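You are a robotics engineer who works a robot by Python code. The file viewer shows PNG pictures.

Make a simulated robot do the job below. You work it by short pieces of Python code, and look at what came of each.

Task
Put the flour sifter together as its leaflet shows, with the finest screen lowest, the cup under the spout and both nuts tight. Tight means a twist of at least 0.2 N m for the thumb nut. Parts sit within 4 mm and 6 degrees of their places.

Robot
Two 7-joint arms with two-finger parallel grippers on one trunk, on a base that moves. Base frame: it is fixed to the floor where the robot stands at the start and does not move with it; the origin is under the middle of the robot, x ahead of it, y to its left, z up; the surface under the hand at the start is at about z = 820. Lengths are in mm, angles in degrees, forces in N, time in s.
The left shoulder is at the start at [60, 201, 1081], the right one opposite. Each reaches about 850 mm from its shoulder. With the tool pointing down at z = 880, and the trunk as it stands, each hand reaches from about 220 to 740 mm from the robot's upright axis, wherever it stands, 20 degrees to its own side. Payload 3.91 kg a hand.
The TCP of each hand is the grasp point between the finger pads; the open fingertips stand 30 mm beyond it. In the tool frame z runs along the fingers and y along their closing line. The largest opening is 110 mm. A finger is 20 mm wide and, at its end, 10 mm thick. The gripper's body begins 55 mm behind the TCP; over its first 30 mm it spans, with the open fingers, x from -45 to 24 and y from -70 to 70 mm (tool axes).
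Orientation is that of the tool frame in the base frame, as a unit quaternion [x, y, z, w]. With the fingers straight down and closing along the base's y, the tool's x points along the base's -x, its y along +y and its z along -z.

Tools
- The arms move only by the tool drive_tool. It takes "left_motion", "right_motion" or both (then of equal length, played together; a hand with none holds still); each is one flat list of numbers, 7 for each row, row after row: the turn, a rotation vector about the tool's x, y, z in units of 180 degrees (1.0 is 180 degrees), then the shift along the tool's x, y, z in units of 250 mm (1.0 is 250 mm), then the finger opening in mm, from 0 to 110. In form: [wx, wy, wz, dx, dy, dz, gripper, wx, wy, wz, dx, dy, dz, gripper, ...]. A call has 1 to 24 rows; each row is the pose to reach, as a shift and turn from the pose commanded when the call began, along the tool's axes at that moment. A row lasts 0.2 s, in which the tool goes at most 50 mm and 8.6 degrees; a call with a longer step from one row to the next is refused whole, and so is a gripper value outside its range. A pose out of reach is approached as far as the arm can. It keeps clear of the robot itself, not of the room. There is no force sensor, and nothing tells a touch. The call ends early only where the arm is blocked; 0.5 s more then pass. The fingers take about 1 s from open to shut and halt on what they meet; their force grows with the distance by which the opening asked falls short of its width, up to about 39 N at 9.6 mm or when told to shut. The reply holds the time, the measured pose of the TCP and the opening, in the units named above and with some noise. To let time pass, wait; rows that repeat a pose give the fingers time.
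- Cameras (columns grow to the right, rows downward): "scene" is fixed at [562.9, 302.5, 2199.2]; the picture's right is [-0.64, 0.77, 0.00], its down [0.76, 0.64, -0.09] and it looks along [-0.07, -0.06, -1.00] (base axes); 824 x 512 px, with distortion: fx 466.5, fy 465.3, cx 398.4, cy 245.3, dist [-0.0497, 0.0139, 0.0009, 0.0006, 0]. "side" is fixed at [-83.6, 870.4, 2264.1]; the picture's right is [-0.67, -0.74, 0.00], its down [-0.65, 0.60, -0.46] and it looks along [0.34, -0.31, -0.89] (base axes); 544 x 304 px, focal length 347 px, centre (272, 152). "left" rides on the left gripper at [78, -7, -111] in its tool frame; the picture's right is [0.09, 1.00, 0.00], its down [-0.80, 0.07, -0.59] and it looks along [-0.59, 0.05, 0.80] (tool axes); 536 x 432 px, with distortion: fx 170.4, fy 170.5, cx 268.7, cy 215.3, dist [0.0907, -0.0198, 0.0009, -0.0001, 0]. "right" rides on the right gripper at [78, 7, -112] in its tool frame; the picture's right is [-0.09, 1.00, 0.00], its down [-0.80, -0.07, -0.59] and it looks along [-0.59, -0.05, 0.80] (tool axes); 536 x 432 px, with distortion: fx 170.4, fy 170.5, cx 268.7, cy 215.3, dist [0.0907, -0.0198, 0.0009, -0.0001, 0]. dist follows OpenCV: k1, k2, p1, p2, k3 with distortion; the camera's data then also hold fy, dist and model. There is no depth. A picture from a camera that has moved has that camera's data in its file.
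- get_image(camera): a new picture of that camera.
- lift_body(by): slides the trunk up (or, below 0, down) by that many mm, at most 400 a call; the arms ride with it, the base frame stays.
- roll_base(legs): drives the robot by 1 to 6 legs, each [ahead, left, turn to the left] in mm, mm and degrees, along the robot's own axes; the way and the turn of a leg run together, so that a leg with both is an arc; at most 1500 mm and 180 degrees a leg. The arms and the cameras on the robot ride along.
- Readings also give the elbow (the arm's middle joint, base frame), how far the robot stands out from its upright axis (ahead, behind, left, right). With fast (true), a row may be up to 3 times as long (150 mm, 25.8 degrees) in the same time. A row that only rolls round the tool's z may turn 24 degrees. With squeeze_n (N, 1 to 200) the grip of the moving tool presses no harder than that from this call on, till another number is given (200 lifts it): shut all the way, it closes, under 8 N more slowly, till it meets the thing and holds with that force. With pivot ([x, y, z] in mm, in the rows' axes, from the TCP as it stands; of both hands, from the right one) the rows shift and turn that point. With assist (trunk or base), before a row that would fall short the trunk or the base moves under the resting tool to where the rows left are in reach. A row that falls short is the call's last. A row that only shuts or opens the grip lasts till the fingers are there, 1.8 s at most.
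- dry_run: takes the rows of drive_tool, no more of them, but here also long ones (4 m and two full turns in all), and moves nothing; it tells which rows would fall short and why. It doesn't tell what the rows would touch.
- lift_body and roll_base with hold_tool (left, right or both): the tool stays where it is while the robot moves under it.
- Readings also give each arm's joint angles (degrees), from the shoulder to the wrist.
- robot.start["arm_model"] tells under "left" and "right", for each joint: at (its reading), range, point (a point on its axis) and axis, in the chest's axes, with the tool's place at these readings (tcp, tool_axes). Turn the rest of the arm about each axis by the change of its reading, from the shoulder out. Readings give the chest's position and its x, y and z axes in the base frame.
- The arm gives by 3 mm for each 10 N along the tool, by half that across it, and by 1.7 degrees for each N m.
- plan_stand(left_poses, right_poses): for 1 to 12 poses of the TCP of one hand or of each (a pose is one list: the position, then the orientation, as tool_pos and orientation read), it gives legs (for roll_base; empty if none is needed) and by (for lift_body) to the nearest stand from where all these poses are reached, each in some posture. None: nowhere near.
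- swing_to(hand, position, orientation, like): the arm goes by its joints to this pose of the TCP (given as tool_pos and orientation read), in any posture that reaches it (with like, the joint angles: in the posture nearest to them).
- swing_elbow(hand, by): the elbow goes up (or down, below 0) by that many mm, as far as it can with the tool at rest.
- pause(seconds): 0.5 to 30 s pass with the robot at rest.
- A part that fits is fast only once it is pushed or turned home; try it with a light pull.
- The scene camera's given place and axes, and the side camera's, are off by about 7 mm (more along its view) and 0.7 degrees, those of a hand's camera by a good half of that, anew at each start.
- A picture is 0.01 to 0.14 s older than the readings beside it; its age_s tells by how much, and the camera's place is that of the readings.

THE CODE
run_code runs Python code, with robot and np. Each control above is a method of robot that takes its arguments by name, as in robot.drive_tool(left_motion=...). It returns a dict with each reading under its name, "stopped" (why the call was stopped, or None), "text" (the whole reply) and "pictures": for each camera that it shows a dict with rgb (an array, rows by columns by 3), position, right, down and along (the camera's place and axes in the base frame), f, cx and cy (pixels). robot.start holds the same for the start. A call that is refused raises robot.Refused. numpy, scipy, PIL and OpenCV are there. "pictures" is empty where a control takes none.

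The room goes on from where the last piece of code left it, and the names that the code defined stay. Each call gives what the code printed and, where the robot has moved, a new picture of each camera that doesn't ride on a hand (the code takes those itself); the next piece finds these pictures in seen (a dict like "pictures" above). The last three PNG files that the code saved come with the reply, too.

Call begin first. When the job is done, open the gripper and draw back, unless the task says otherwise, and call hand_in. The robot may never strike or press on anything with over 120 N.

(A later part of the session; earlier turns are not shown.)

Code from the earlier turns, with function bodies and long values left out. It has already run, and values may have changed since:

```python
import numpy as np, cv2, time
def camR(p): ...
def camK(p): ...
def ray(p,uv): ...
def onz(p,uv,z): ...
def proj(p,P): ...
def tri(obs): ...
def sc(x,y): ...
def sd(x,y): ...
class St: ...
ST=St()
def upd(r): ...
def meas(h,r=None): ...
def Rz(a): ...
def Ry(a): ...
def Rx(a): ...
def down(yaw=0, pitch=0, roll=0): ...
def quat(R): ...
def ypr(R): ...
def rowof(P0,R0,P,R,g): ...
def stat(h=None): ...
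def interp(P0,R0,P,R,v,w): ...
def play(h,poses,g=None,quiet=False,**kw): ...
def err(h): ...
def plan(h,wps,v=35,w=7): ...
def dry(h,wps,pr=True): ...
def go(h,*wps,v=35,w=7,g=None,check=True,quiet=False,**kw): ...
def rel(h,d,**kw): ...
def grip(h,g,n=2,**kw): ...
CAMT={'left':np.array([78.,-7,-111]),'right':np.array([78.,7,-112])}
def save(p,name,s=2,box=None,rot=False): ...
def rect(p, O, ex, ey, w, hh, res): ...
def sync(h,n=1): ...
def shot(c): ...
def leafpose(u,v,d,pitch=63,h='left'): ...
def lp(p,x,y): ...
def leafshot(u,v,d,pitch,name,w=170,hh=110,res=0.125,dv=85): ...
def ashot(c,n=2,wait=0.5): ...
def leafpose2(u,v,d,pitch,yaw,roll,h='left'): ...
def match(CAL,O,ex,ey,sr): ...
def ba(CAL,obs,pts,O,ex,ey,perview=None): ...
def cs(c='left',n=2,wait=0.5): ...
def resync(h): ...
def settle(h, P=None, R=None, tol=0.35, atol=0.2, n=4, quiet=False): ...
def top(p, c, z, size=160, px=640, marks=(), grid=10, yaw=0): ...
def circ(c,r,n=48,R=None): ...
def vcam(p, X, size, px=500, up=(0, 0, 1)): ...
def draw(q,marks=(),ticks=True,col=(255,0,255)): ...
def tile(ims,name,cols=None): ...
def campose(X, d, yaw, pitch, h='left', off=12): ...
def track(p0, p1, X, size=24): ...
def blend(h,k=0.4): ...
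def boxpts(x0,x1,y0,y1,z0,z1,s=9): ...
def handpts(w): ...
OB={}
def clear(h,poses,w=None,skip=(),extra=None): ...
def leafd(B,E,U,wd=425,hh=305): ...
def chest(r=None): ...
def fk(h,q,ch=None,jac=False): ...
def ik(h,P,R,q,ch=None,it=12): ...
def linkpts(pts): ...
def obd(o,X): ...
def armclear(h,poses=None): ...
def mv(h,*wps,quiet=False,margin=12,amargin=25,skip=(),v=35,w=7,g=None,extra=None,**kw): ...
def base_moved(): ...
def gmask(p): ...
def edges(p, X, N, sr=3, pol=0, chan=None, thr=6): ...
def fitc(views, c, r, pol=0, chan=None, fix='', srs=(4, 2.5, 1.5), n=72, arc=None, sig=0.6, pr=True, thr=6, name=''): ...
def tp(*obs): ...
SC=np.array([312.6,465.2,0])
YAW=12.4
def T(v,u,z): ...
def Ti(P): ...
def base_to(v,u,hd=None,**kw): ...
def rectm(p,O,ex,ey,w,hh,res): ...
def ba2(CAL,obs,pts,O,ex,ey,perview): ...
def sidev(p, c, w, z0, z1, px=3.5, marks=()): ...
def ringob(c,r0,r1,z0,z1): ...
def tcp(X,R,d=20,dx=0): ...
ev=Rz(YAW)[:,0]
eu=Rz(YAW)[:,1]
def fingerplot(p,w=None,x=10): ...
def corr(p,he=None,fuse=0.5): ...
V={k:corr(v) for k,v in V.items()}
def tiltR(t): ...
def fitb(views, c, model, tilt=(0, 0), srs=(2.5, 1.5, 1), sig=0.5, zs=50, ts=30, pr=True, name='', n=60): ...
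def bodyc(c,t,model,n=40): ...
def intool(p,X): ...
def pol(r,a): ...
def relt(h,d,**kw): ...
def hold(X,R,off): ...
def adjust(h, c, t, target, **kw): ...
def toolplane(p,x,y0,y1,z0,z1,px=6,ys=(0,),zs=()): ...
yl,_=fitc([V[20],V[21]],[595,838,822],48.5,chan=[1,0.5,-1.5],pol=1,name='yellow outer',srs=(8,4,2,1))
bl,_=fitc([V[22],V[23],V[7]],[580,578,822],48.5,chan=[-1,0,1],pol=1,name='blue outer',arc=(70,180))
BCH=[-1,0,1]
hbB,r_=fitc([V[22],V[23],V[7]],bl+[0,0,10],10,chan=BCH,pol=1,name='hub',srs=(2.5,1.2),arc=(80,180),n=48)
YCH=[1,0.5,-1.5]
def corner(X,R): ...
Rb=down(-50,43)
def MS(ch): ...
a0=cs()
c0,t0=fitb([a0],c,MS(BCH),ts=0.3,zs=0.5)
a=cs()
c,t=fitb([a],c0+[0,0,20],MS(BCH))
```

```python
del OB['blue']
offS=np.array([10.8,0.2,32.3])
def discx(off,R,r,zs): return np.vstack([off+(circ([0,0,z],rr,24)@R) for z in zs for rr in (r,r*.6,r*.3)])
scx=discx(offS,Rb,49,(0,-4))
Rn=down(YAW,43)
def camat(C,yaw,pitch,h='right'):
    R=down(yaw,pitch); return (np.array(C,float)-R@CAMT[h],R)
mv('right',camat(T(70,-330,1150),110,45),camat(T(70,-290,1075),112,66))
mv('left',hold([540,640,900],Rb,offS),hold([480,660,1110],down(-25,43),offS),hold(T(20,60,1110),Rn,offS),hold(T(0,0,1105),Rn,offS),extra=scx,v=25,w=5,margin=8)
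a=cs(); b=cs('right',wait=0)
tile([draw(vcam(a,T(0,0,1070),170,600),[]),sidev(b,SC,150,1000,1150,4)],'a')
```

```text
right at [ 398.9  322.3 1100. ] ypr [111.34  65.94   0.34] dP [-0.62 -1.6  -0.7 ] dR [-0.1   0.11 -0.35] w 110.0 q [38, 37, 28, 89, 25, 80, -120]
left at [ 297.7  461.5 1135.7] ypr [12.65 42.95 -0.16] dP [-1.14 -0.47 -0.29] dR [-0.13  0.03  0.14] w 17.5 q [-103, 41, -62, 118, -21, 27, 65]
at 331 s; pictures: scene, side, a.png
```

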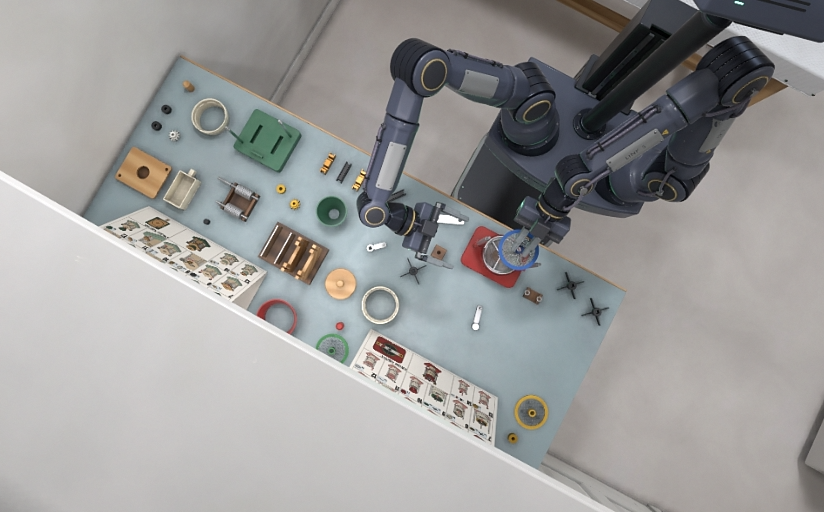

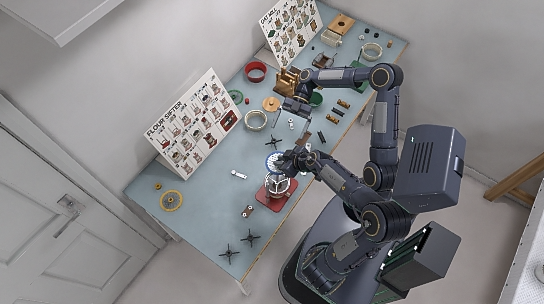

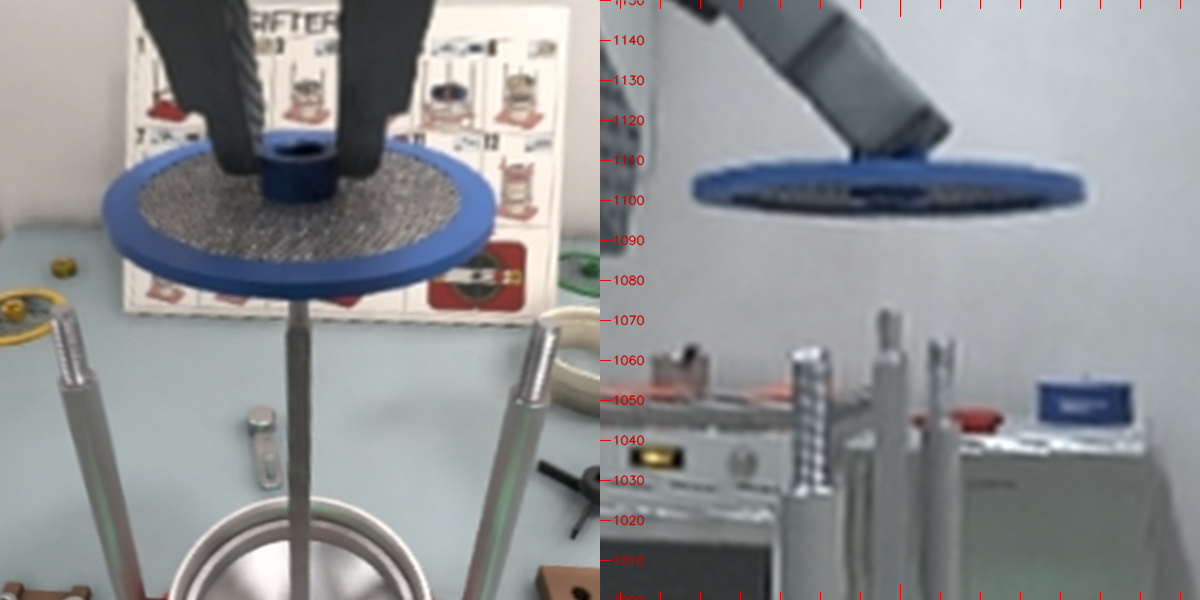

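```python
def held(h,model,off,**kw):
    a=cs(h); P,R=a['tool']; c,t=fitb([a],P+R@off,model,pr=False,**kw); print('  held: c',Ti(c),'tilt',t,'in tool',intool(a,c)); return a,c,t
rel('left',[0,0,-28],v=5)
a,c,t=held('left',MS(BCH),offS); b=cs('right',wait=0); ims=[draw(vcam(a,T(0,0,1060),120,400),[]),sidev(b,SC,100,1010,1110,4)]
rel('left',[0,0,-22],v=2.5)
a,c,t=held('left',MS(BCH),offS); b=cs('right',wait=0); ims+=[draw(vcam(a,T(0,0,1050),120,400),[]),sidev(b,SC,100,1010,1110,4)]
tile(ims,'a')
```

```text
left at [ 299.2  462.6 1108.2] ypr [12.59 42.85 -0.  ] dP [0.81 0.82 0.33] dR [0.02 0.13 0.13] w 17.5 q [-100, 43, -57, 120, -28, 22, 73]
  held: c [   0.49    0.5  1076.76] tilt [-0.39  0.08] in tool [11.01  0.21 32.54]
STOPPED stopped in row 2 (left hand): the arm was blocked (arm near the robot's body); the commanded pose is now the measured one
time_s: 334.3
left_tool_pos: [298.8, 462.7, 1108.3]
left_orientation: [-0.102, 0.925, 0.04, 0.363]
left_width: 17.5
left_joint angles: [-99.7, 42.9, -57.0, 119.9, -27.9, 22.4, 73.2]
left_elbow: [-81.7, 496.9, 1446.8]
right_tool_pos: [398.8, 321.9, 1100.0]
right_orientation: [0.694, -0.471, -0.452, -0.304]
right_width: 110.0
right_joint angles: [37.8, 37.3, 27.4, 88.8, 25.1, 80.1, -119.6]
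right_elbow: [213.6, 64.8, 1346.0]
left joints allow a turn about the tool's z of: [280.0, 0.0]
trunk travel left (down, up): [-580.0, 10.0]
robot x, y, heading: [-86.7, 420.7, 12.0]
stands out: [544.0, 287.0, 287.0, 484.0]
chest position: [-85.0, 419.7, 1136.3]
chest axes: [[0.979, 0.2039, -0.0013], [-0.2039, 0.979, 0.0012], [0.0016, -0.0009, 1.0]]
stopped in row 2 (left hand): the arm was blocked (arm near the robot's body); the commanded pose is now the measured one
Traceback (most recent call last):
  File "code65", line 6, in <module>
    rel('left',[0,0,-22],v=2.5)
    ~~~^^^^^^^^^^^^^^^^^^^^^^^^
RuntimeError: stopped
at 335 s; pictures: scene, side
```

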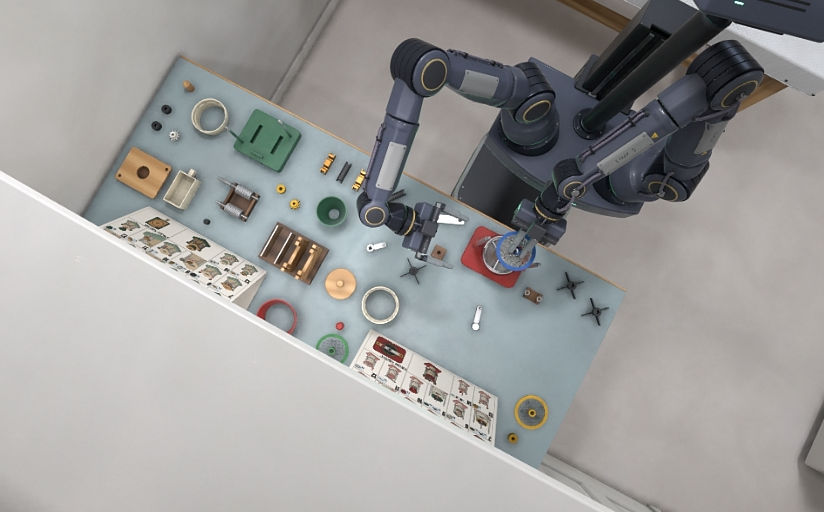

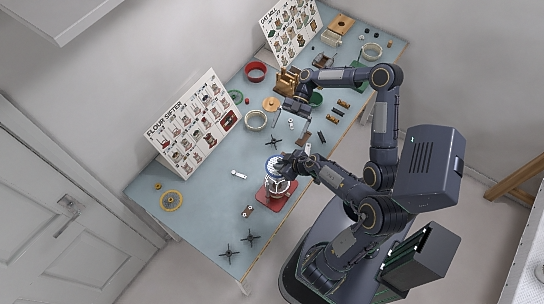

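```python
rel('left',[0,0,35],v=8)
def base_to(v,u,hd=None,**kw):
    x,y,th=ST.r['robot x, y, heading']; hd=YAW if hd is None else hd
    legs=[]
    if abs(hd-th)>1.5: legs.append([0,0,float(hd-th)]); th=hd
    d=Rz(-th)@(T(v,u,0)-[x,y,0]); legs.append([float(d[0]),float(d[1]),0])
    r=robot.roll_base(legs=legs,**kw); print('legs',np.round(legs,1).tolist(),r['stopped'])
    upd(robot.pause(seconds=1))
    for h in ('left','right'): resync(h)
    print('base v,u',Ti([*ST.r['robot x, y, heading'][:2],0])[:2],'hd',ST.r['robot x, y, heading'][2]); stat(); print('elbows',Ti(ST.r['left_elbow']),Ti(ST.r['right_elbow']))
base_to(-450,-80,hold_tool='both')
```

```text
left at [ 298.1  462.2 1143.5] ypr [12.35 42.85 -0.04] dP [-0.8 -0.4  0.2] dR [-0.02 -0.   -0.25] w 17.5 q [-101, 38, -58, 117, -28, 29, 70]
legs [[-49.6, -122.6, 0.0]] None
base v,u [-451.72  -76.28] hd 12.0
left P [ 296.2  465.5 1144.4] ypr [12.51 42.95 -0.11] w 17.5 q [-92.8, 25.2, -69.3, 124.0, -38.8, 19.6, 58.8]
right P [ 397.1  326.7 1100.2] ypr [111.41  65.92   0.41] w 110.0 q [22.9, 45.6, 29.6, 84.4, 26.5, 67.2, -110.3]
elbows [-398.84   97.62 1473.  ] [-173.38 -447.71 1325.3 ]
at 341 s; pictures: scene, side
```

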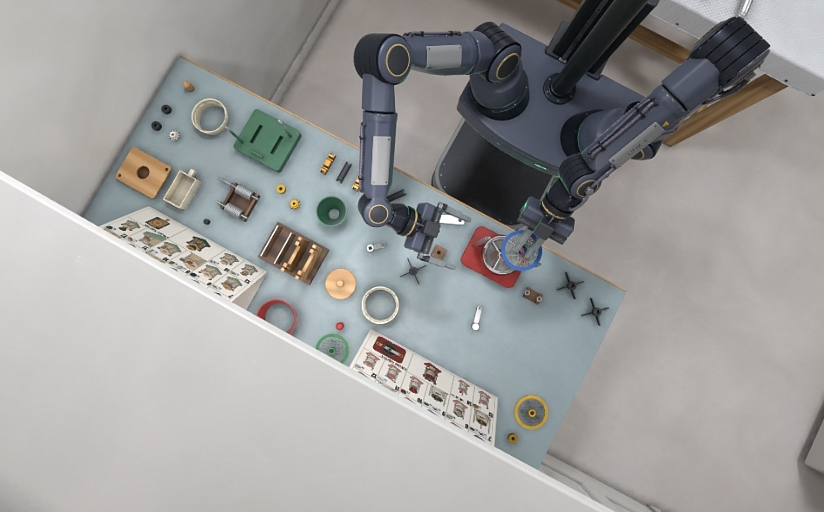

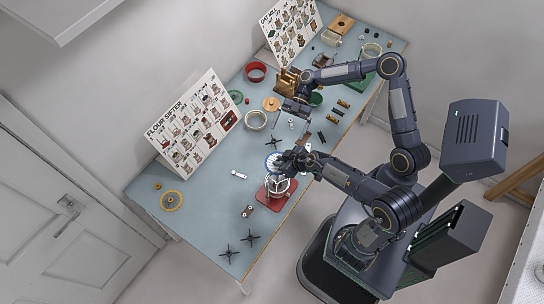

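```python
def swivel(h,P,R,q,steps,ds=4):
    out=[]; q=ik(h,P,R,q,it=40)[0]
    for sg in (1,-1):
        qq=q.copy(); prev=None
        for i in range(steps):
            J=fk(h,qq,None,True)[3]; nv=np.linalg.svd(J)[2][-1]
            if prev is None: nv=nv*sg*np.sign(nv[2] if abs(nv[2])>.05 else nv[0])
            else: nv=nv*np.sign(nv@prev)
            prev=nv; qq,pts,e=ik(h,P,R,qq+nv*ds,it=10)
            if e>2: break
            out.append((sg*(i+1),qq.copy(),pts[3]))
    return sorted(out,key=lambda o:o[0])
q=ST.r['left_joint angles']
for k,qq,el in swivel('left',*ST.cmd['left'],q,24,5)[::4]:
    q2=qq
    for z in np.linspace(1110,922,12): q2,pts,e=ik('left',*hold(T(0,0,z),Rn,offS),q2)
    print(k,qq.round(0),Ti(el).round(0),'-> low',q2.round(0),Ti(pts[3]).round(0))
```

```text
-24 [-100.   48.  -90.  124.   46.   21.  -19.] [-432.  -32. 1434.] -> low [-47.  49. -26. 132.  34. -32.  -7.] [-215.   21. 1408.]
-20 [-100.   43.  -87.  124.   32.   18.   -6.] [-428.   -6. 1447.] -> low [-53.  52. -33. 132.  28. -29.   2.] [-229.   -6. 1406.]
-16 [-99.  39. -84. 124.  18.  16.   7.] [-423.   15. 1455.] -> low [-58.  55. -39. 132.  19. -27.  14.] [-245.  -34. 1399.]
-12 [-98.  36. -81. 124.   3.  15.  20.] [-418.   33. 1461.] -> low [-63.  59. -45. 132.   9. -25.  28.] [-261.  -62. 1390.]
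-8 [-97.  33. -78. 124. -11.  16.  33.] [-412.   50. 1466.] -> low [-68.  63. -50. 132.  -2. -25.  42.] [-276.  -87. 1377.]
-4 [-96.  29. -75. 124. -25.  17.  46.] [-405.   70. 1470.] -> low [-71.  67. -55. 132. -12. -25.  56.] [-291. -111. 1360.]
1 [-92.  24. -68. 124. -42.  20.  62.] [-393.   99. 1474.] -> low [-76.  74. -61. 132. -25. -28.  73.] [-311. -141. 1333.]
5 [-85.  19. -59. 124. -54.  24.  72.] [-379.  126. 1475.] -> low [-79.  80. -66. 132. -34. -32.  87.] [-328. -165. 1303.]
9 [-75.  16. -46. 124. -62.  29.  78.] [-365.  151. 1473.] -> low [ -44.   48.  -23.  132. -144.   34.  169.] [-208.   34. 1408.]
13 [-63.  13. -32. 124. -67.  33.  81.] [-353.  170. 1470.] -> low [ -40.   47.  -18.  132. -141.   36.  164.] [-199.   50. 1407.]
17 [-51.  12. -17. 124. -70.  36.  84.] [-343.  185. 1466.] -> low [ -34.   46.  -12.  132. -138.   39.  158.] [-188.   73. 1404.]
21 [-38.  11.  -3. 124. -72.  38.  85.] [-334.  197. 1462.] -> low [ -26.   45.   -3.  132. -135.   43.  151.] [-174.  102. 1397.]
at 341 s; pictures: none, as the robot has not moved
```

```python
base_to(-465,-210,hold_tool='both')
mv('left',hold(T(0,0,1100),Rn,offS),extra=scx,v=10,margin=8)
print(Ti(ST.r['left_elbow']))
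a,c,t=held('left',MS(BCH),offS); b=cs('right',wait=0)
tile([draw(vcam(a,T(0,0,1070),150,600),[]),sidev(b,SC,120,1010,1130,5)],'a')
```

```text
legs [[-12.3, -133.8, 0.0]] None
base v,u [-468.04 -209.18] hd 11.8
left P [ 296.9  466.8 1142.6] ypr [12.65 42.95 -0.16] w 17.5 q [-100.6, 5.8, -95.3, 126.5, -52.1, 18.3, 45.3]
right P [ 397.   326.7 1100.2] ypr [111.23  65.83   0.33] w 110.0 q [8.0, 53.6, 31.0, 80.4, 27.1, 54.3, -102.8]
elbows [-409.38   75.78 1463.4 ] [-137.74 -521.69 1310.3 ]
left at [ 299.9  462.7 1133.2] ypr [12.64 42.84 -0.15] dP [1.06 0.73 2.21] dR [-0.14  0.13  0.14] w 17.5 q [-88, 9, -84, 128, -52, 15, 47]
[-400.78   56.68 1468.6 ]
  held: c [   0.65    0.16 1101.32] tilt [-0.57  0.07] in tool [11.    0.21 32.52]
at 347 s; pictures: scene, side, a.png
```

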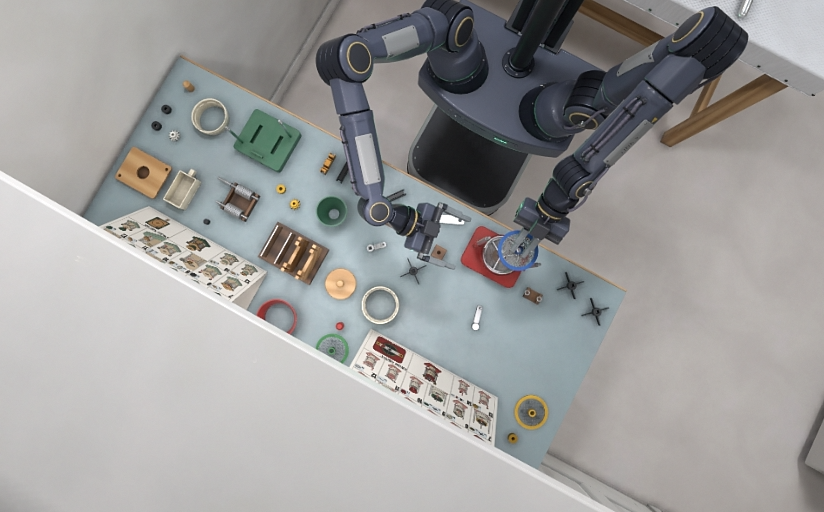

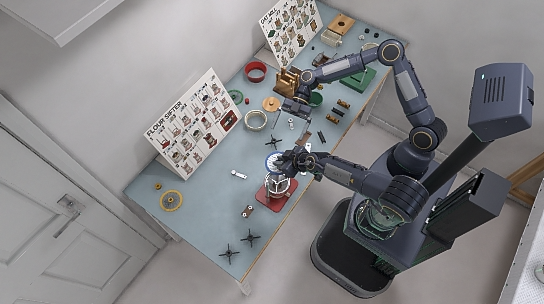

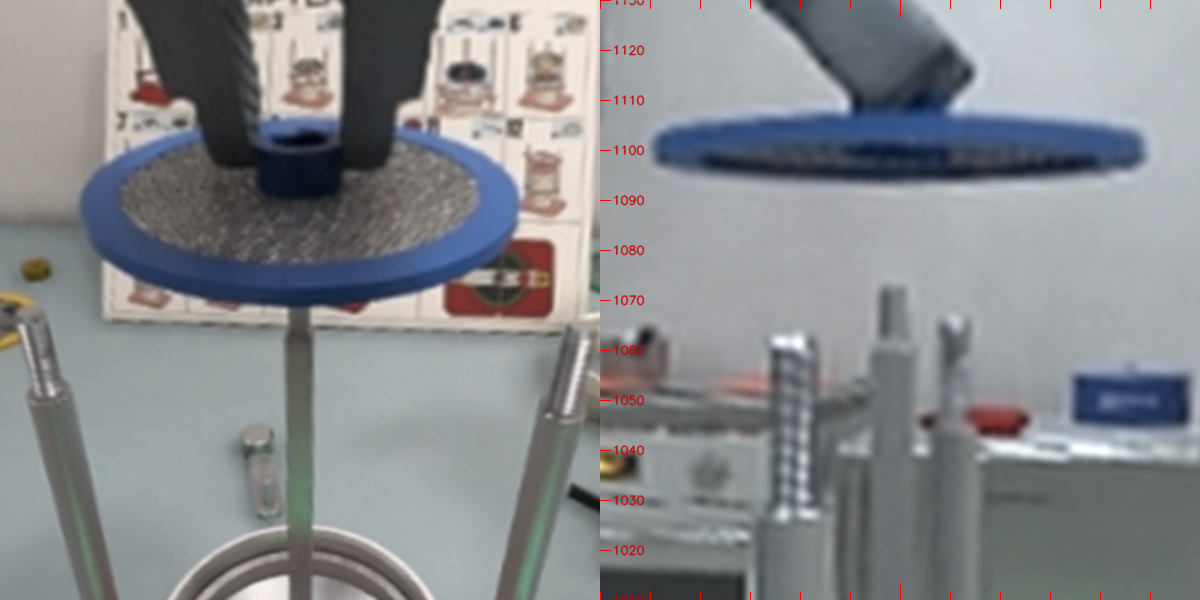

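```python
r=upd(robot.swing_elbow(hand='left',by=-50)); print(r['stopped'],Ti(r['left_elbow'])); err('left')
rel('left',-1.2*ev+[0,0,-20],v=4)
a,c,t=held('left',MS(BCH),offS); b=cs('right',wait=0)
tile([draw(vcam(a,T(0,0,1060),120,500),[]),sidev(b,SC,100,1010,1110,5)],'a')
```

```text
None [-393.52  107.41 1454.5 ]
left at [ 299.4  462.5 1133.5] ypr [12.64 42.84 -0.15] dP [0.13 0.24 1.63] dR [-0.08  0.08  0.09] w 17.4 q [10, 1, 19, 128, -70, 23, 62]
left at [ 297.4  461.6 1110.5] ypr [12.7  42.83 -0.29] dP [-0.69 -0.4  -1.37] dR [-0.19  0.07  0.04] w 17.4 q [10, 4, 18, 130, -82, 22, 73]
  held: c [  -1.83    0.06 1079.72] tilt [-0.56  0.08] in tool [10.96  0.19 32.72]
at 353 s; pictures: scene, side, a.png
```

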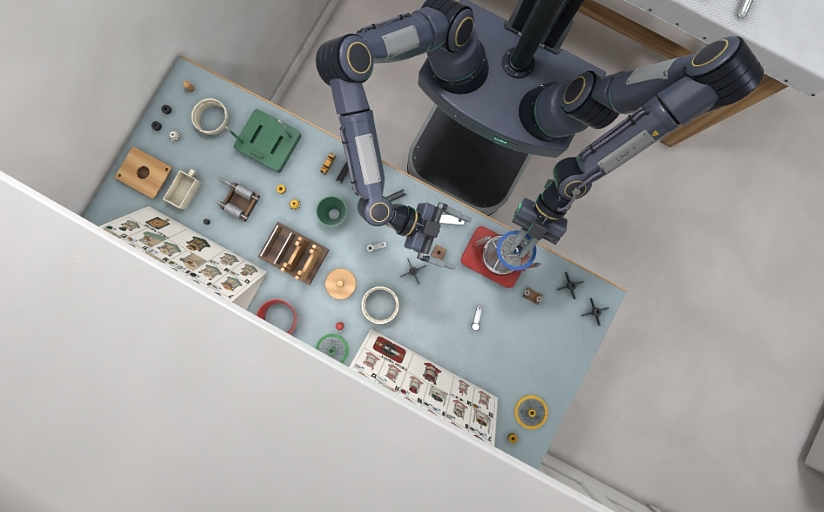

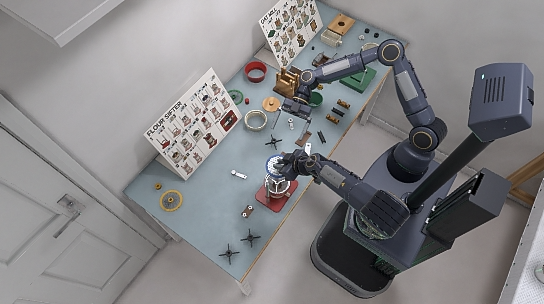

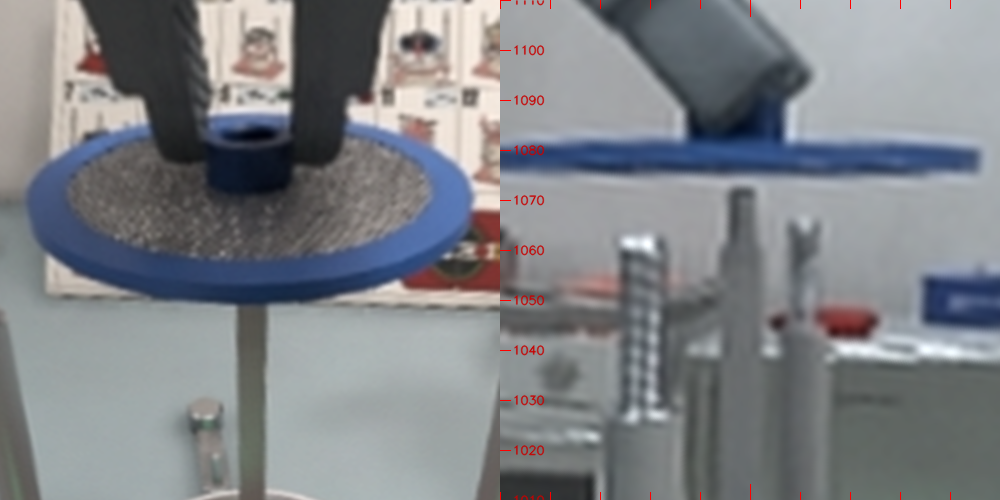

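```python
rel('left',0.8*ev-0.5*eu+[0,0,-10],v=3,quiet=True)
rel('left',[0,0,-9],v=1.5)
a,c,t=held('left',MS(BCH),offS)
if abs(t).max()<2 and np.linalg.norm(intool(a,c)-offS)<1.2:
    rel('left',[0,0,-12],v=2)
    a,c,t=held('left',MS(BCH),offS)
b=cs('right',wait=0)
tile([draw(vcam(a,T(0,0,1050),120,500),[]),sidev(b,SC,100,1010,1110,5)],'a')
```

```text
left at [ 298.1  461.3 1092.5] ypr [12.64 42.84 -0.15] dP [-0.88 -0.39 -0.37] dR [-0.08  0.08  0.09] w 17.4 q [10, 7, 17, 131, -94, 21, 85]
  held: c [  -0.64   -0.17 1060.96] tilt [-0.44  0.18] in tool [11.05  0.24 32.45]
left at [ 298.8  461.  1080.9] ypr [12.56 42.94 -0.25] dP [-0.18 -0.69  0.03] dR [-0.14 -0.03 -0.07] w 17.4 q [10, 9, 17, 132, -102, 22, 92]
  held: c [  -0.55   -0.65 1049.39] tilt [-0.54  0.11] in tool [11.05  0.19 32.53]
at 358 s; pictures: scene, side, a.png
```

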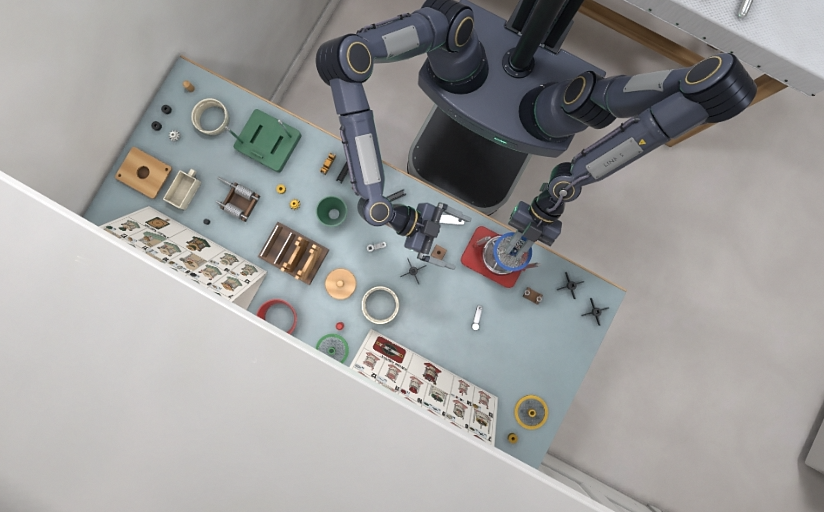

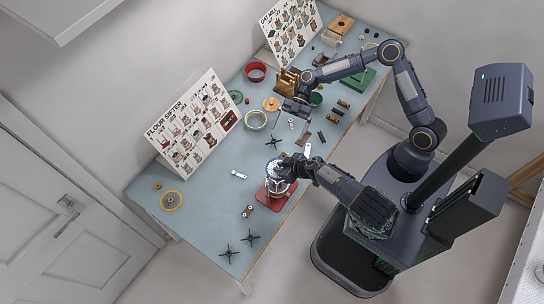

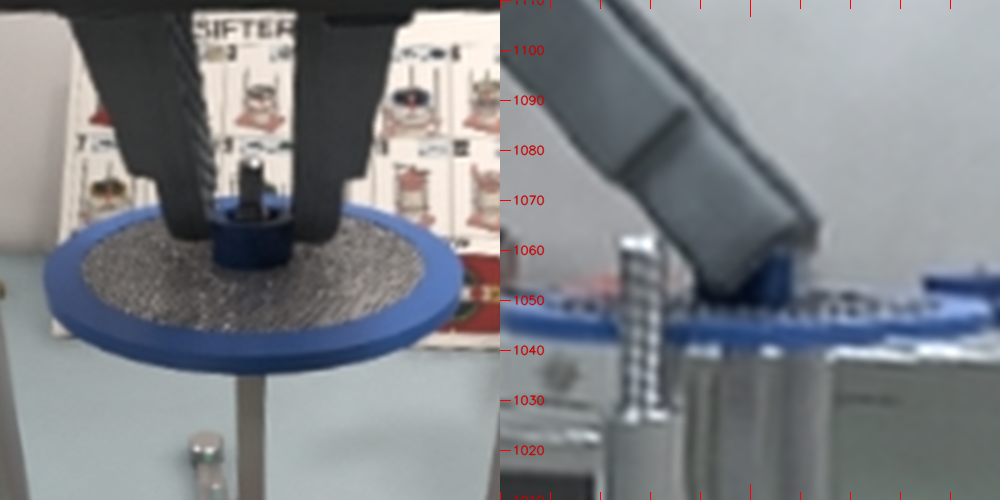

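```python
for dz in (-35,-40,-39):
    tgt=ST.cmd['left'][0]+[0,0,dz]
    print(clear('left',[(tgt,ST.cmd['left'][1])],skip=('rod','funnel'))[:2], clear('left',[(tgt,ST.cmd['left'][1])],w=60)[:2])
    go('left',tgt,v=5)
    a,c,t=held('left',MS(BCH),offS)
    if abs(t).max()>2 or np.linalg.norm(intool(a,c)-offS)>1.2: print('shifted'); break
mv('right',camat(T(70,-290,1040),112,42))
b=cs('right',wait=0)
tile([draw(vcam(a,T(0,0,935),140,560),[]),sidev(b,SC,140,890,1030,4)],'a')
```

```text
[(35.6, 'postR'), (37.0, 'postL')] [(14.6, 'postR'), (16.0, 'postL')]
left at [ 298.2  460.9 1046.8] ypr [12.56 42.94 -0.25] dP [-0.78 -0.79  0.93] dR [-0.14 -0.03 -0.07] w 17.4 q [14, 15, 18, 134, -122, 25, 111]
  held: c [  -0.87    0.04 1014.79] tilt [-0.57  0.22] in tool [11.16  0.16 32.28]
[(15.9, 'postL'), (16.1, 'postR')] [(11.7, 'rod'), (14.6, 'postR')]
left at [ 297.1  459.5 1006.8] ypr [12.56 42.94 -0.25] dP [-1.88 -2.19  0.93] dR [-0.14 -0.03 -0.07] w 17.4 q [20, 24, 22, 136, -137, 32, 122]
  held: c [ -1.73  -1.54 975.23] tilt [-0.56  0.07] in tool [11.05  0.21 32.63]
[(10.7, 'postL'), (10.9, 'postR')] [(10.7, 'postL'), (10.9, 'postR')]
left at [298.5 461.  967.9] ypr [12.56 42.94 -0.25] dP [-0.48 -0.69  1.03] dR [-0.14 -0.03 -0.07] w 17.4 q [24, 33, 23, 136, -147, 39, 128]
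  held: c [ -0.59  -0.31 936.09] tilt [-0.53 -0.02] in tool [11.05  0.2  32.63]
right at [ 401.9  322.2 1009.8] ypr [112.1   42.23   0.03] dP [ 1.96 -0.65  0.84] dR [0.2  0.11 0.12] w 110.0 q [-4, 55, 16, 80, 12, 49, -93]
at 368 s; pictures: scene, side, a.png
```

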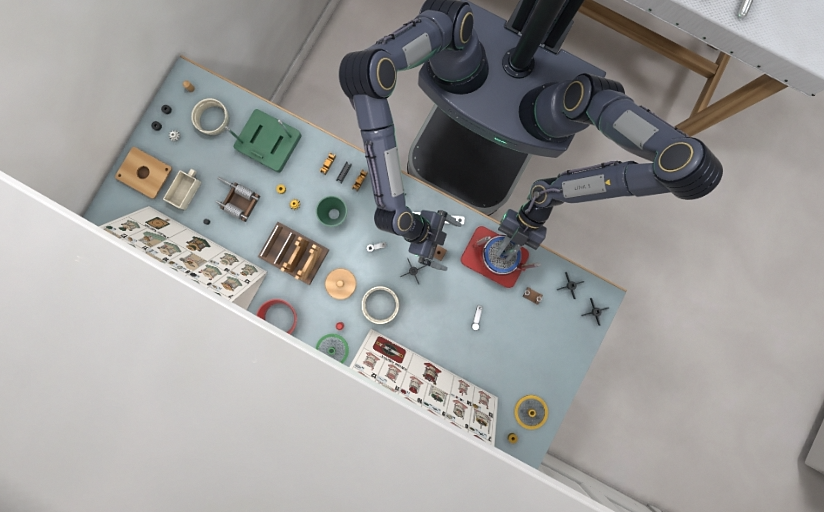

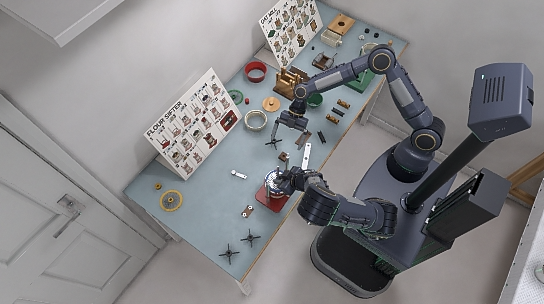

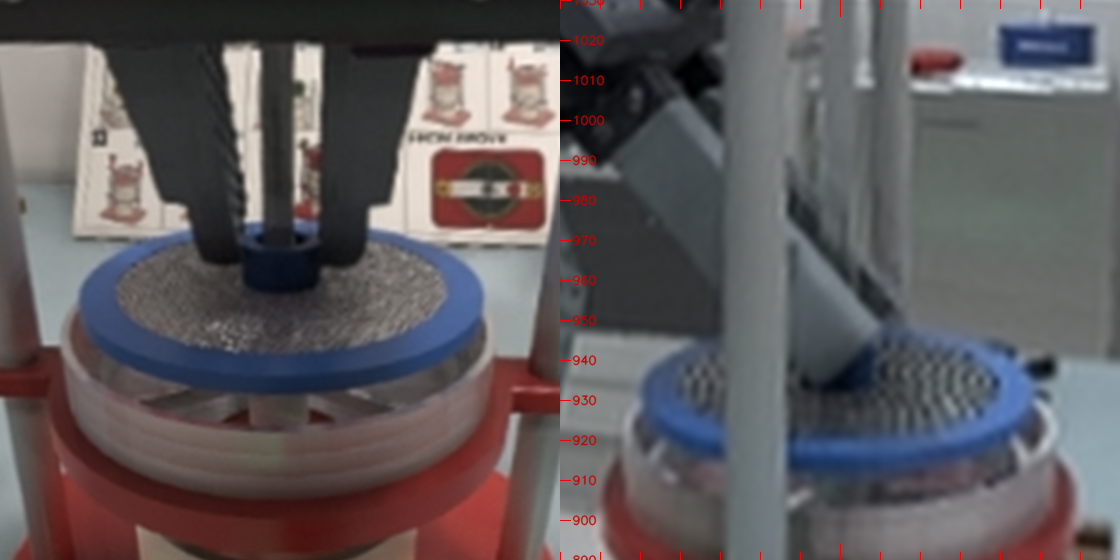

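```python
rel('left',0.4*eu+[0,0,-12],v=2)
a,c,t=held('left',MS(BCH),offS)
rel('left',[0,0,-2.5],v=1.2)
a,c,t=held('left',MS(BCH),offS)
grip('left',34,n=2)
a,c,t=held('left',MS(BCH),offS)
mv('left',ST.cmd['left'][0]-ST.cmd['left'][1][:,2]*35+[0,0,10],v=8,margin=3,skip=('funnel',))
a=cs(); b=cs('right',wait=0)
c,t=fitb([a,b],T(0,0,921),[dict(r=39.9,pol=-1,chan=BCH,arc=(60,180)),dict(r=10,dz=10.2,pol=1,chan=BCH,arc=(80,180))]); print(Ti(c))
tile([draw(vcam(a,T(0,0,925),140,560),[]),sidev(b,SC,140,880,1020,4)],'a')
```

```text
left at [299.8 461.2 955.1] ypr [12.64 42.84 -0.15] dP [ 0.9  -0.88  0.23] dR [-0.08  0.08  0.09] w 17.4 q [25, 36, 23, 135, -150, 42, 129]
  held: c [  0.14  -0.15 923.7 ] tilt [-0.45  0.09] in tool [11.1   0.13 32.29]
left at [298.2 461.1 953.1] ypr [12.64 42.84 -0.15] dP [-0.7  -0.98  0.73] dR [-0.08  0.08  0.09] w 17.4 q [25, 36, 23, 135, -150, 42, 129]
  held: c [ -0.45   0.51 921.59] tilt [-0.51 -0.01] in tool [11.04  0.24 32.3 ]
left at [298.4 461.2 953.4] ypr [12.68 42.79 -0.29] dP [-0.5  -0.88  1.03] dR [-0.19  0.11  0.03] w 33.4 q [25, 36, 23, 135, -150, 42, 129]
  held: c [ -0.18   0.31 920.27] tilt [-0.02 -0.28] in tool [11.96  0.07 33.54]
left at [276.5 455.9 989.4] ypr [12.68 42.79 -0.29] dP [ 0.89 -1.06  1.4 ] dR [-0.19  0.11  0.03] w 33.4 q [24, 27, 24, 140, -144, 38, 127]
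 c [312.46 465.61 919.81] tilt [-0.23  0.02] n 83 med 0.12
[ -0.05   0.43 919.81]
at 376 s; pictures: scene, side, a.png
```

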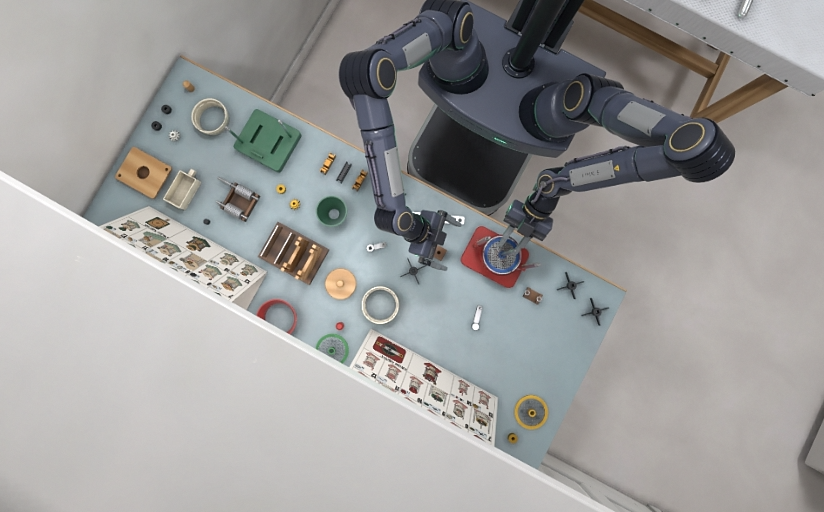

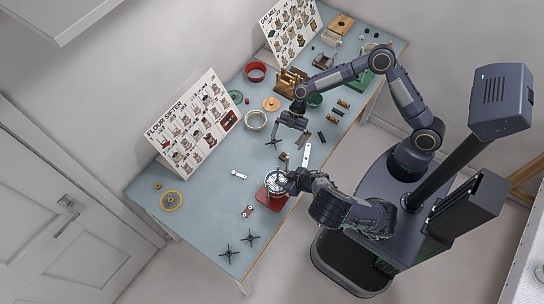

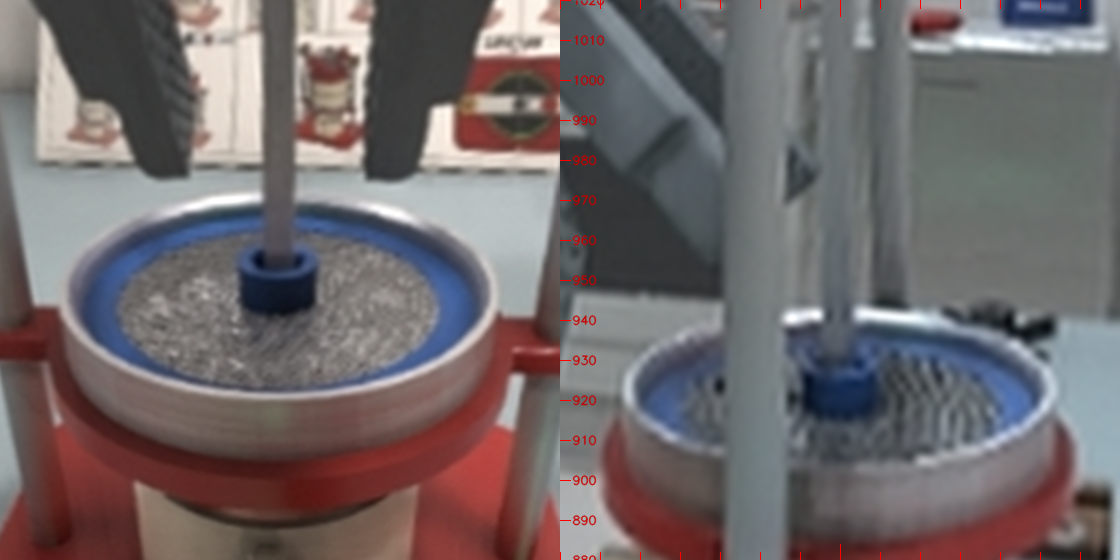

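```python
mv('left',ST.cmd['left'][0]-ev*15+[0,0,150],margin=5,v=20)
mv('left',(T(55,0,1125),down(YAW,0)),g=60,margin=8); V[24]=cs()
mv('left',(T(20,220,1120),down(YAW,0)))
mv('left',campose([228,695,835],190,YAW,0,off=3)); V[25]=cs()
mv('left',campose([228,695,835],150,YAW,35,off=10)); V[26]=cs()
tile([top(V[24],SC,1061,30,450,yaw=YAW),top(V[25],[228,695],840,100,450,yaw=0),vcam(V[26],[228,695,830],100,450)['rgb']],'a')
```

```text
left at [ 262.4  452.7 1137.1] ypr [12.68 42.79 -0.29] dP [ 1.08 -0.61 -1.46] dR [-0.12  0.07  0.02] w 33.4 q [12, -6, 22, 133, -63, 22, 57]
left at [ 366.4  477.  1125.5] ypr [12.29  0.02  0.23] dP [ 0.08 -0.01  0.5 ] dR [ 0.23  0.02 -0.11] w 59.7 q [7, 30, 20, 81, -31, 77, 21]
left at [ 284.5  684.4 1120.8] ypr [12.29  0.02  0.23] dP [-0.39  0.04  0.8 ] dR [ 0.23  0.02 -0.11] w 59.7 q [30, 24, 14, 75, -26, 76, -11]
left at [293.1 715.7 913.1] ypr [12.29  0.02  0.23] dP [ 0.13 -0.75 -0.64] dR [ 0.23  0.02 -0.11] w 59.7 q [36, 45, 10, 78, -32, 52, -10]
left at [248.9 704.9 895.3] ypr [12.38 34.91  0.08] dP [ 1.41 -1.55  0.42] dR [0.05 0.1  0.02] w 59.7 q [61, 38, 21, 108, -34, -2, -20]
at 389 s; pictures: scene, side, a.png
```

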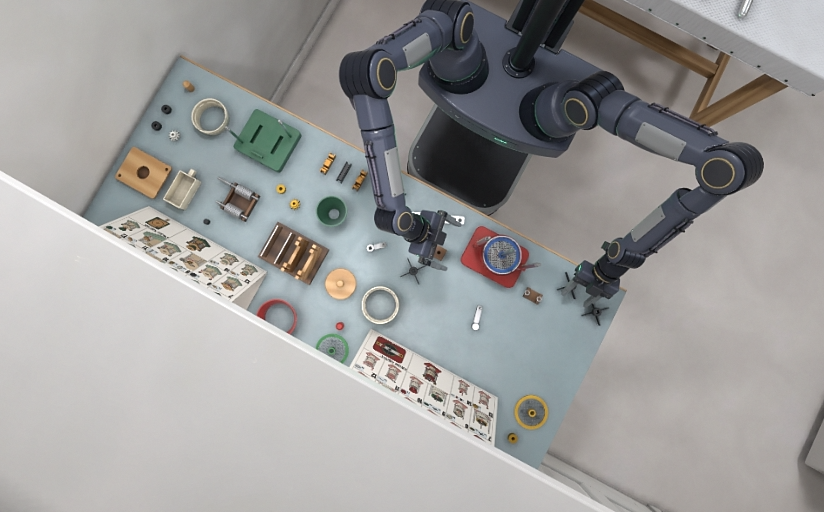

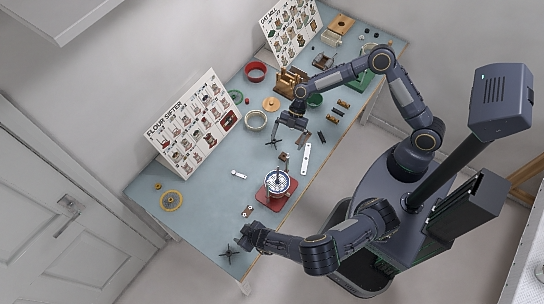

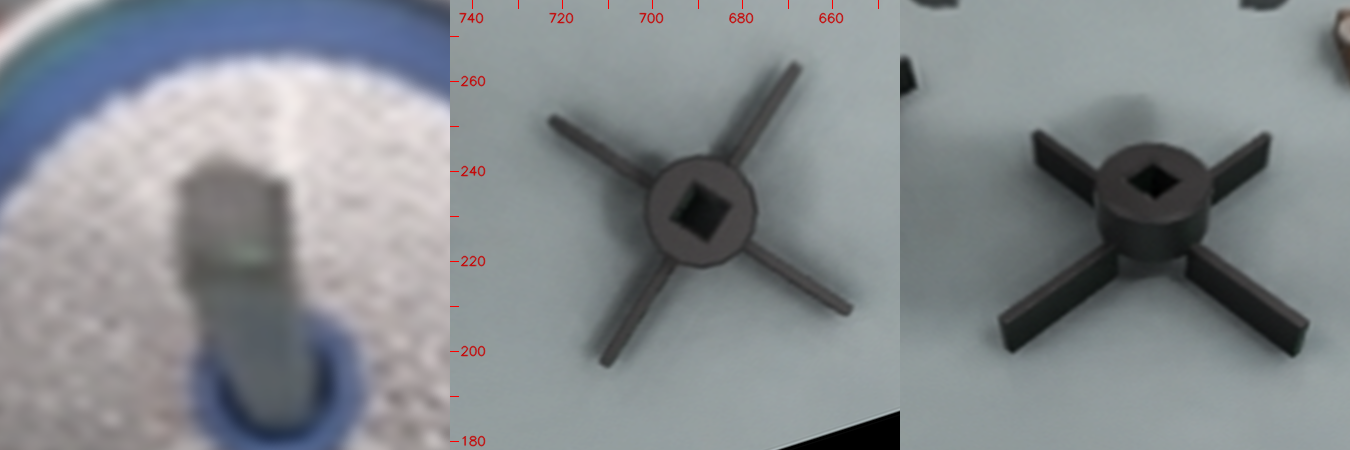

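```python
rc1,rr_=fitc([V[25],V[26]],[231,689,840],12,pol=-1,name='rotor hub',srs=(2.5,1.2),arc=(75,180),n=48)
q=vcam(V[26],[228,695,830],100,450)
for uv,ang in (((402,321),-122.6),((104,318),147.4)):
    for dv in (0,):
        X=rc1+pol(40,ang); print('blade end seen',proj(q,[X[0],X[1],820]),proj(q,[X[0],X[1],830]))
Rr=down(-32.6,43)
mv('left',(corner([rc1[0],rc1[1],852],Rr),Rr),g=42,margin=6)
a=cs()
MR=[dict(r=12,pol=-1,arc=(75,180))]
c,t=fitb([a,V[25]],rc1,MR,ts=0.1); print(intool(a,c))
tile([sidev(a,rc1,100,800,880,6),top(a,rc1,rc1[2],100,480,yaw=-32.6)],'a')
```

```text
rotor hub c [231.1  689.4  841.56] D 25.0 n [24, 20] med 0.10 off 0.1
blade end seen [389.87 352.54] [398.58 323.78]
blade end seen [115.43 349.19] [109.71 320.37]
left at [219.5 696.7 879.8] ypr [-32.29  43.23  -0.45] dP [-0.52  0.21 -0.96] dR [-0.4  -0.02  0.  ] w 41.6 q [95, 68, 69, 92, -42, 46, -76]
 c [231.8  689.45 841.19] tilt [ 0.   -0.01] n 34 med 0.14
[15.85 -0.17 38.83]
at 392 s; pictures: scene, side, a.png
```

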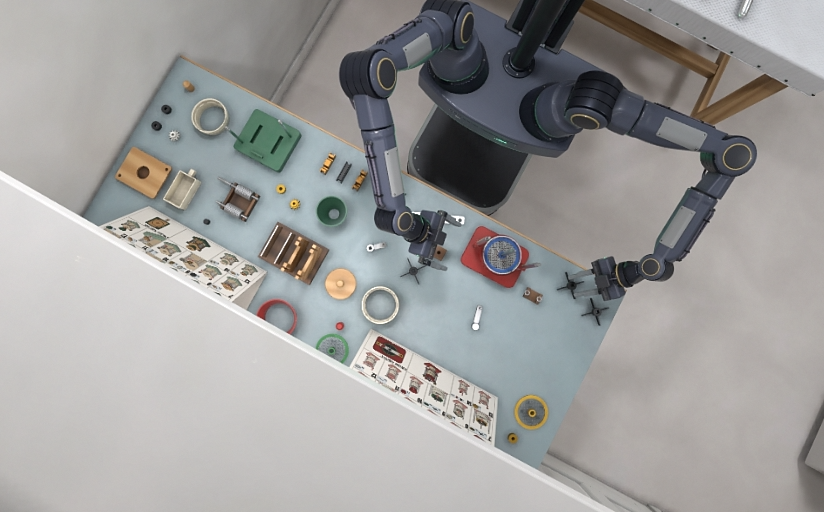

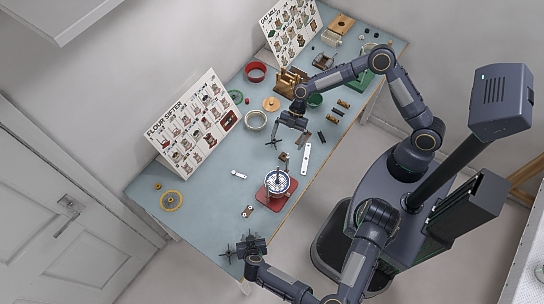

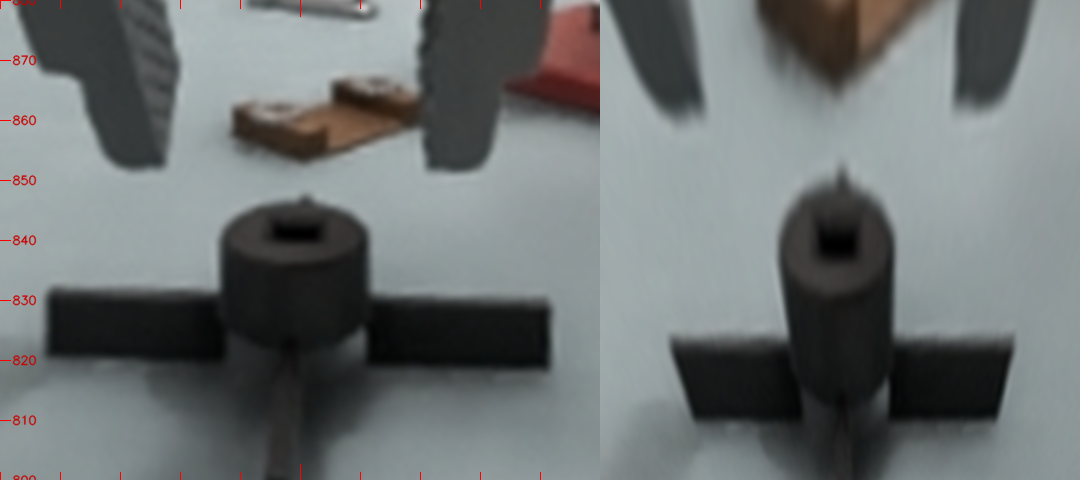

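```python
relt('left',[11.8,-0.2,14.8],v=4)
a0=cs()
grip('left',0,n=1)
rel('left',[0,0,25],v=4)
a=cs(); P,R=a['tool']; offR=np.array([4.2,0,23.8])
tile([sidev(a0,rc1,100,800,880,6),sidev(a,rc1,100,825,905,6),top(a,P+R@offR,(P+R@offR)[2]-10.5,100,480,yaw=-32.6)],'a')
```

```text
left at [218.8 695.8 860.6] ypr [-32.29  43.23  -0.45] dP [-2.14  0.24 -0.91] dR [-0.24 -0.01  0.  ] w 41.6 q [94, 70, 67, 91, -43, 44, -76]
left at [220.3 694.8 861. ] ypr [-32.61  43.41  -0.02] dP [-0.64 -0.76 -0.51] dR [-0.07 -0.33 -0.03] w 23.8 q [95, 70, 68, 91, -43, 44, -77]
left at [219.1 696.4 885.8] ypr [-32.65  43.28   0.08] dP [-1.84  0.84 -0.71] dR [ 0.06 -0.26  0.  ] w 23.8 q [96, 67, 70, 92, -42, 46, -75]
at 397 s; pictures: scene, side, a.png
```

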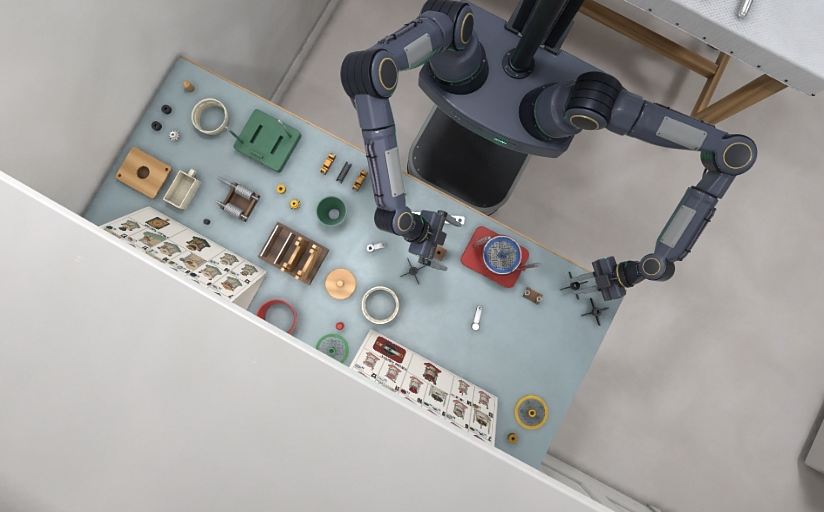

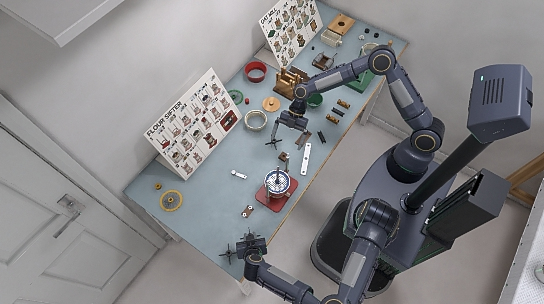

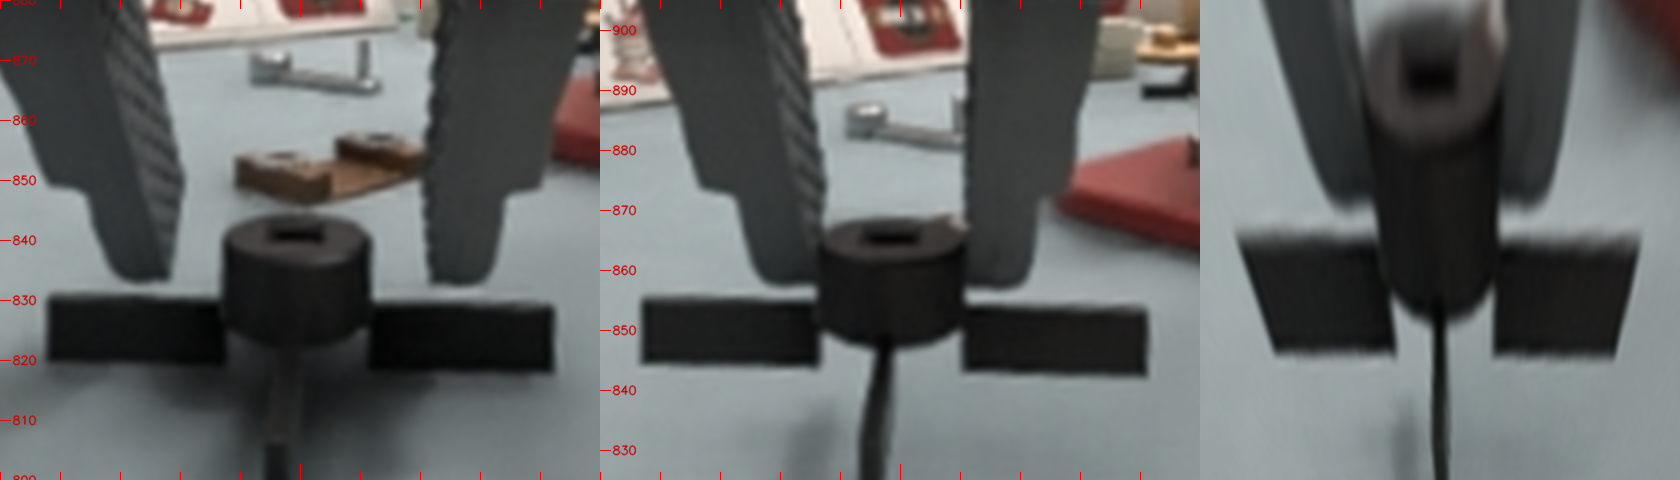

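```python
del OB['rotL1']
rox=discx(offR,Rr,42,(-10,-21))
mv('right',camat(T(70,-290,1072),112,66))
mv('left',hold(T(-20,230,1000),down(-20,43),offR),hold(T(0,160,1125),Rn,offR),hold(T(0,0,1125),Rn,offR),extra=rox,v=25,w=5)
mv('left',hold(T(0,0,1100),Rn,offR),extra=rox,v=8,margin=2)
print(Ti(ST.r['left_elbow']))
def look2(z,size=100,hl='left',hr='right',px=5):
    a=cs(hl); b=cs(hr,wait=0)
    return a,b,[sidev(a,SC,size,z-size/2,z+size/2,px),sidev(b,SC,size,z-size/2,z+size/2,px)]
a,b,ims=look2(1070,110,px=6); tile(ims,'a')
```

```text
right at [ 399.2  323.6 1097.3] ypr [112.17  66.01  -0.01] dP [-0.32 -0.3  -0.4 ] dR [ 0.01 -0.    0.16] w 110.0 q [9, 54, 31, 80, 27, 55, -103]
left at [ 299.5  461.5 1145.2] ypr [12.22 43.07 -0.01] dP [-0.25 -0.87 -0.07] dR [ 0.01 -0.07 -0.18] w 23.8 q [122, 0, 132, 126, -65, 24, 56]
left at [ 300.5  461.9 1119.7] ypr [12.3  42.97  0.09] dP [ 0.75 -0.47 -0.57] dR [ 0.06  0.05 -0.03] w 23.8 q [118, -5, 124, 129, -72, 17, 64]
[-387.13   80.1  1458.9 ]
at 406 s; pictures: scene, side, a.png
```

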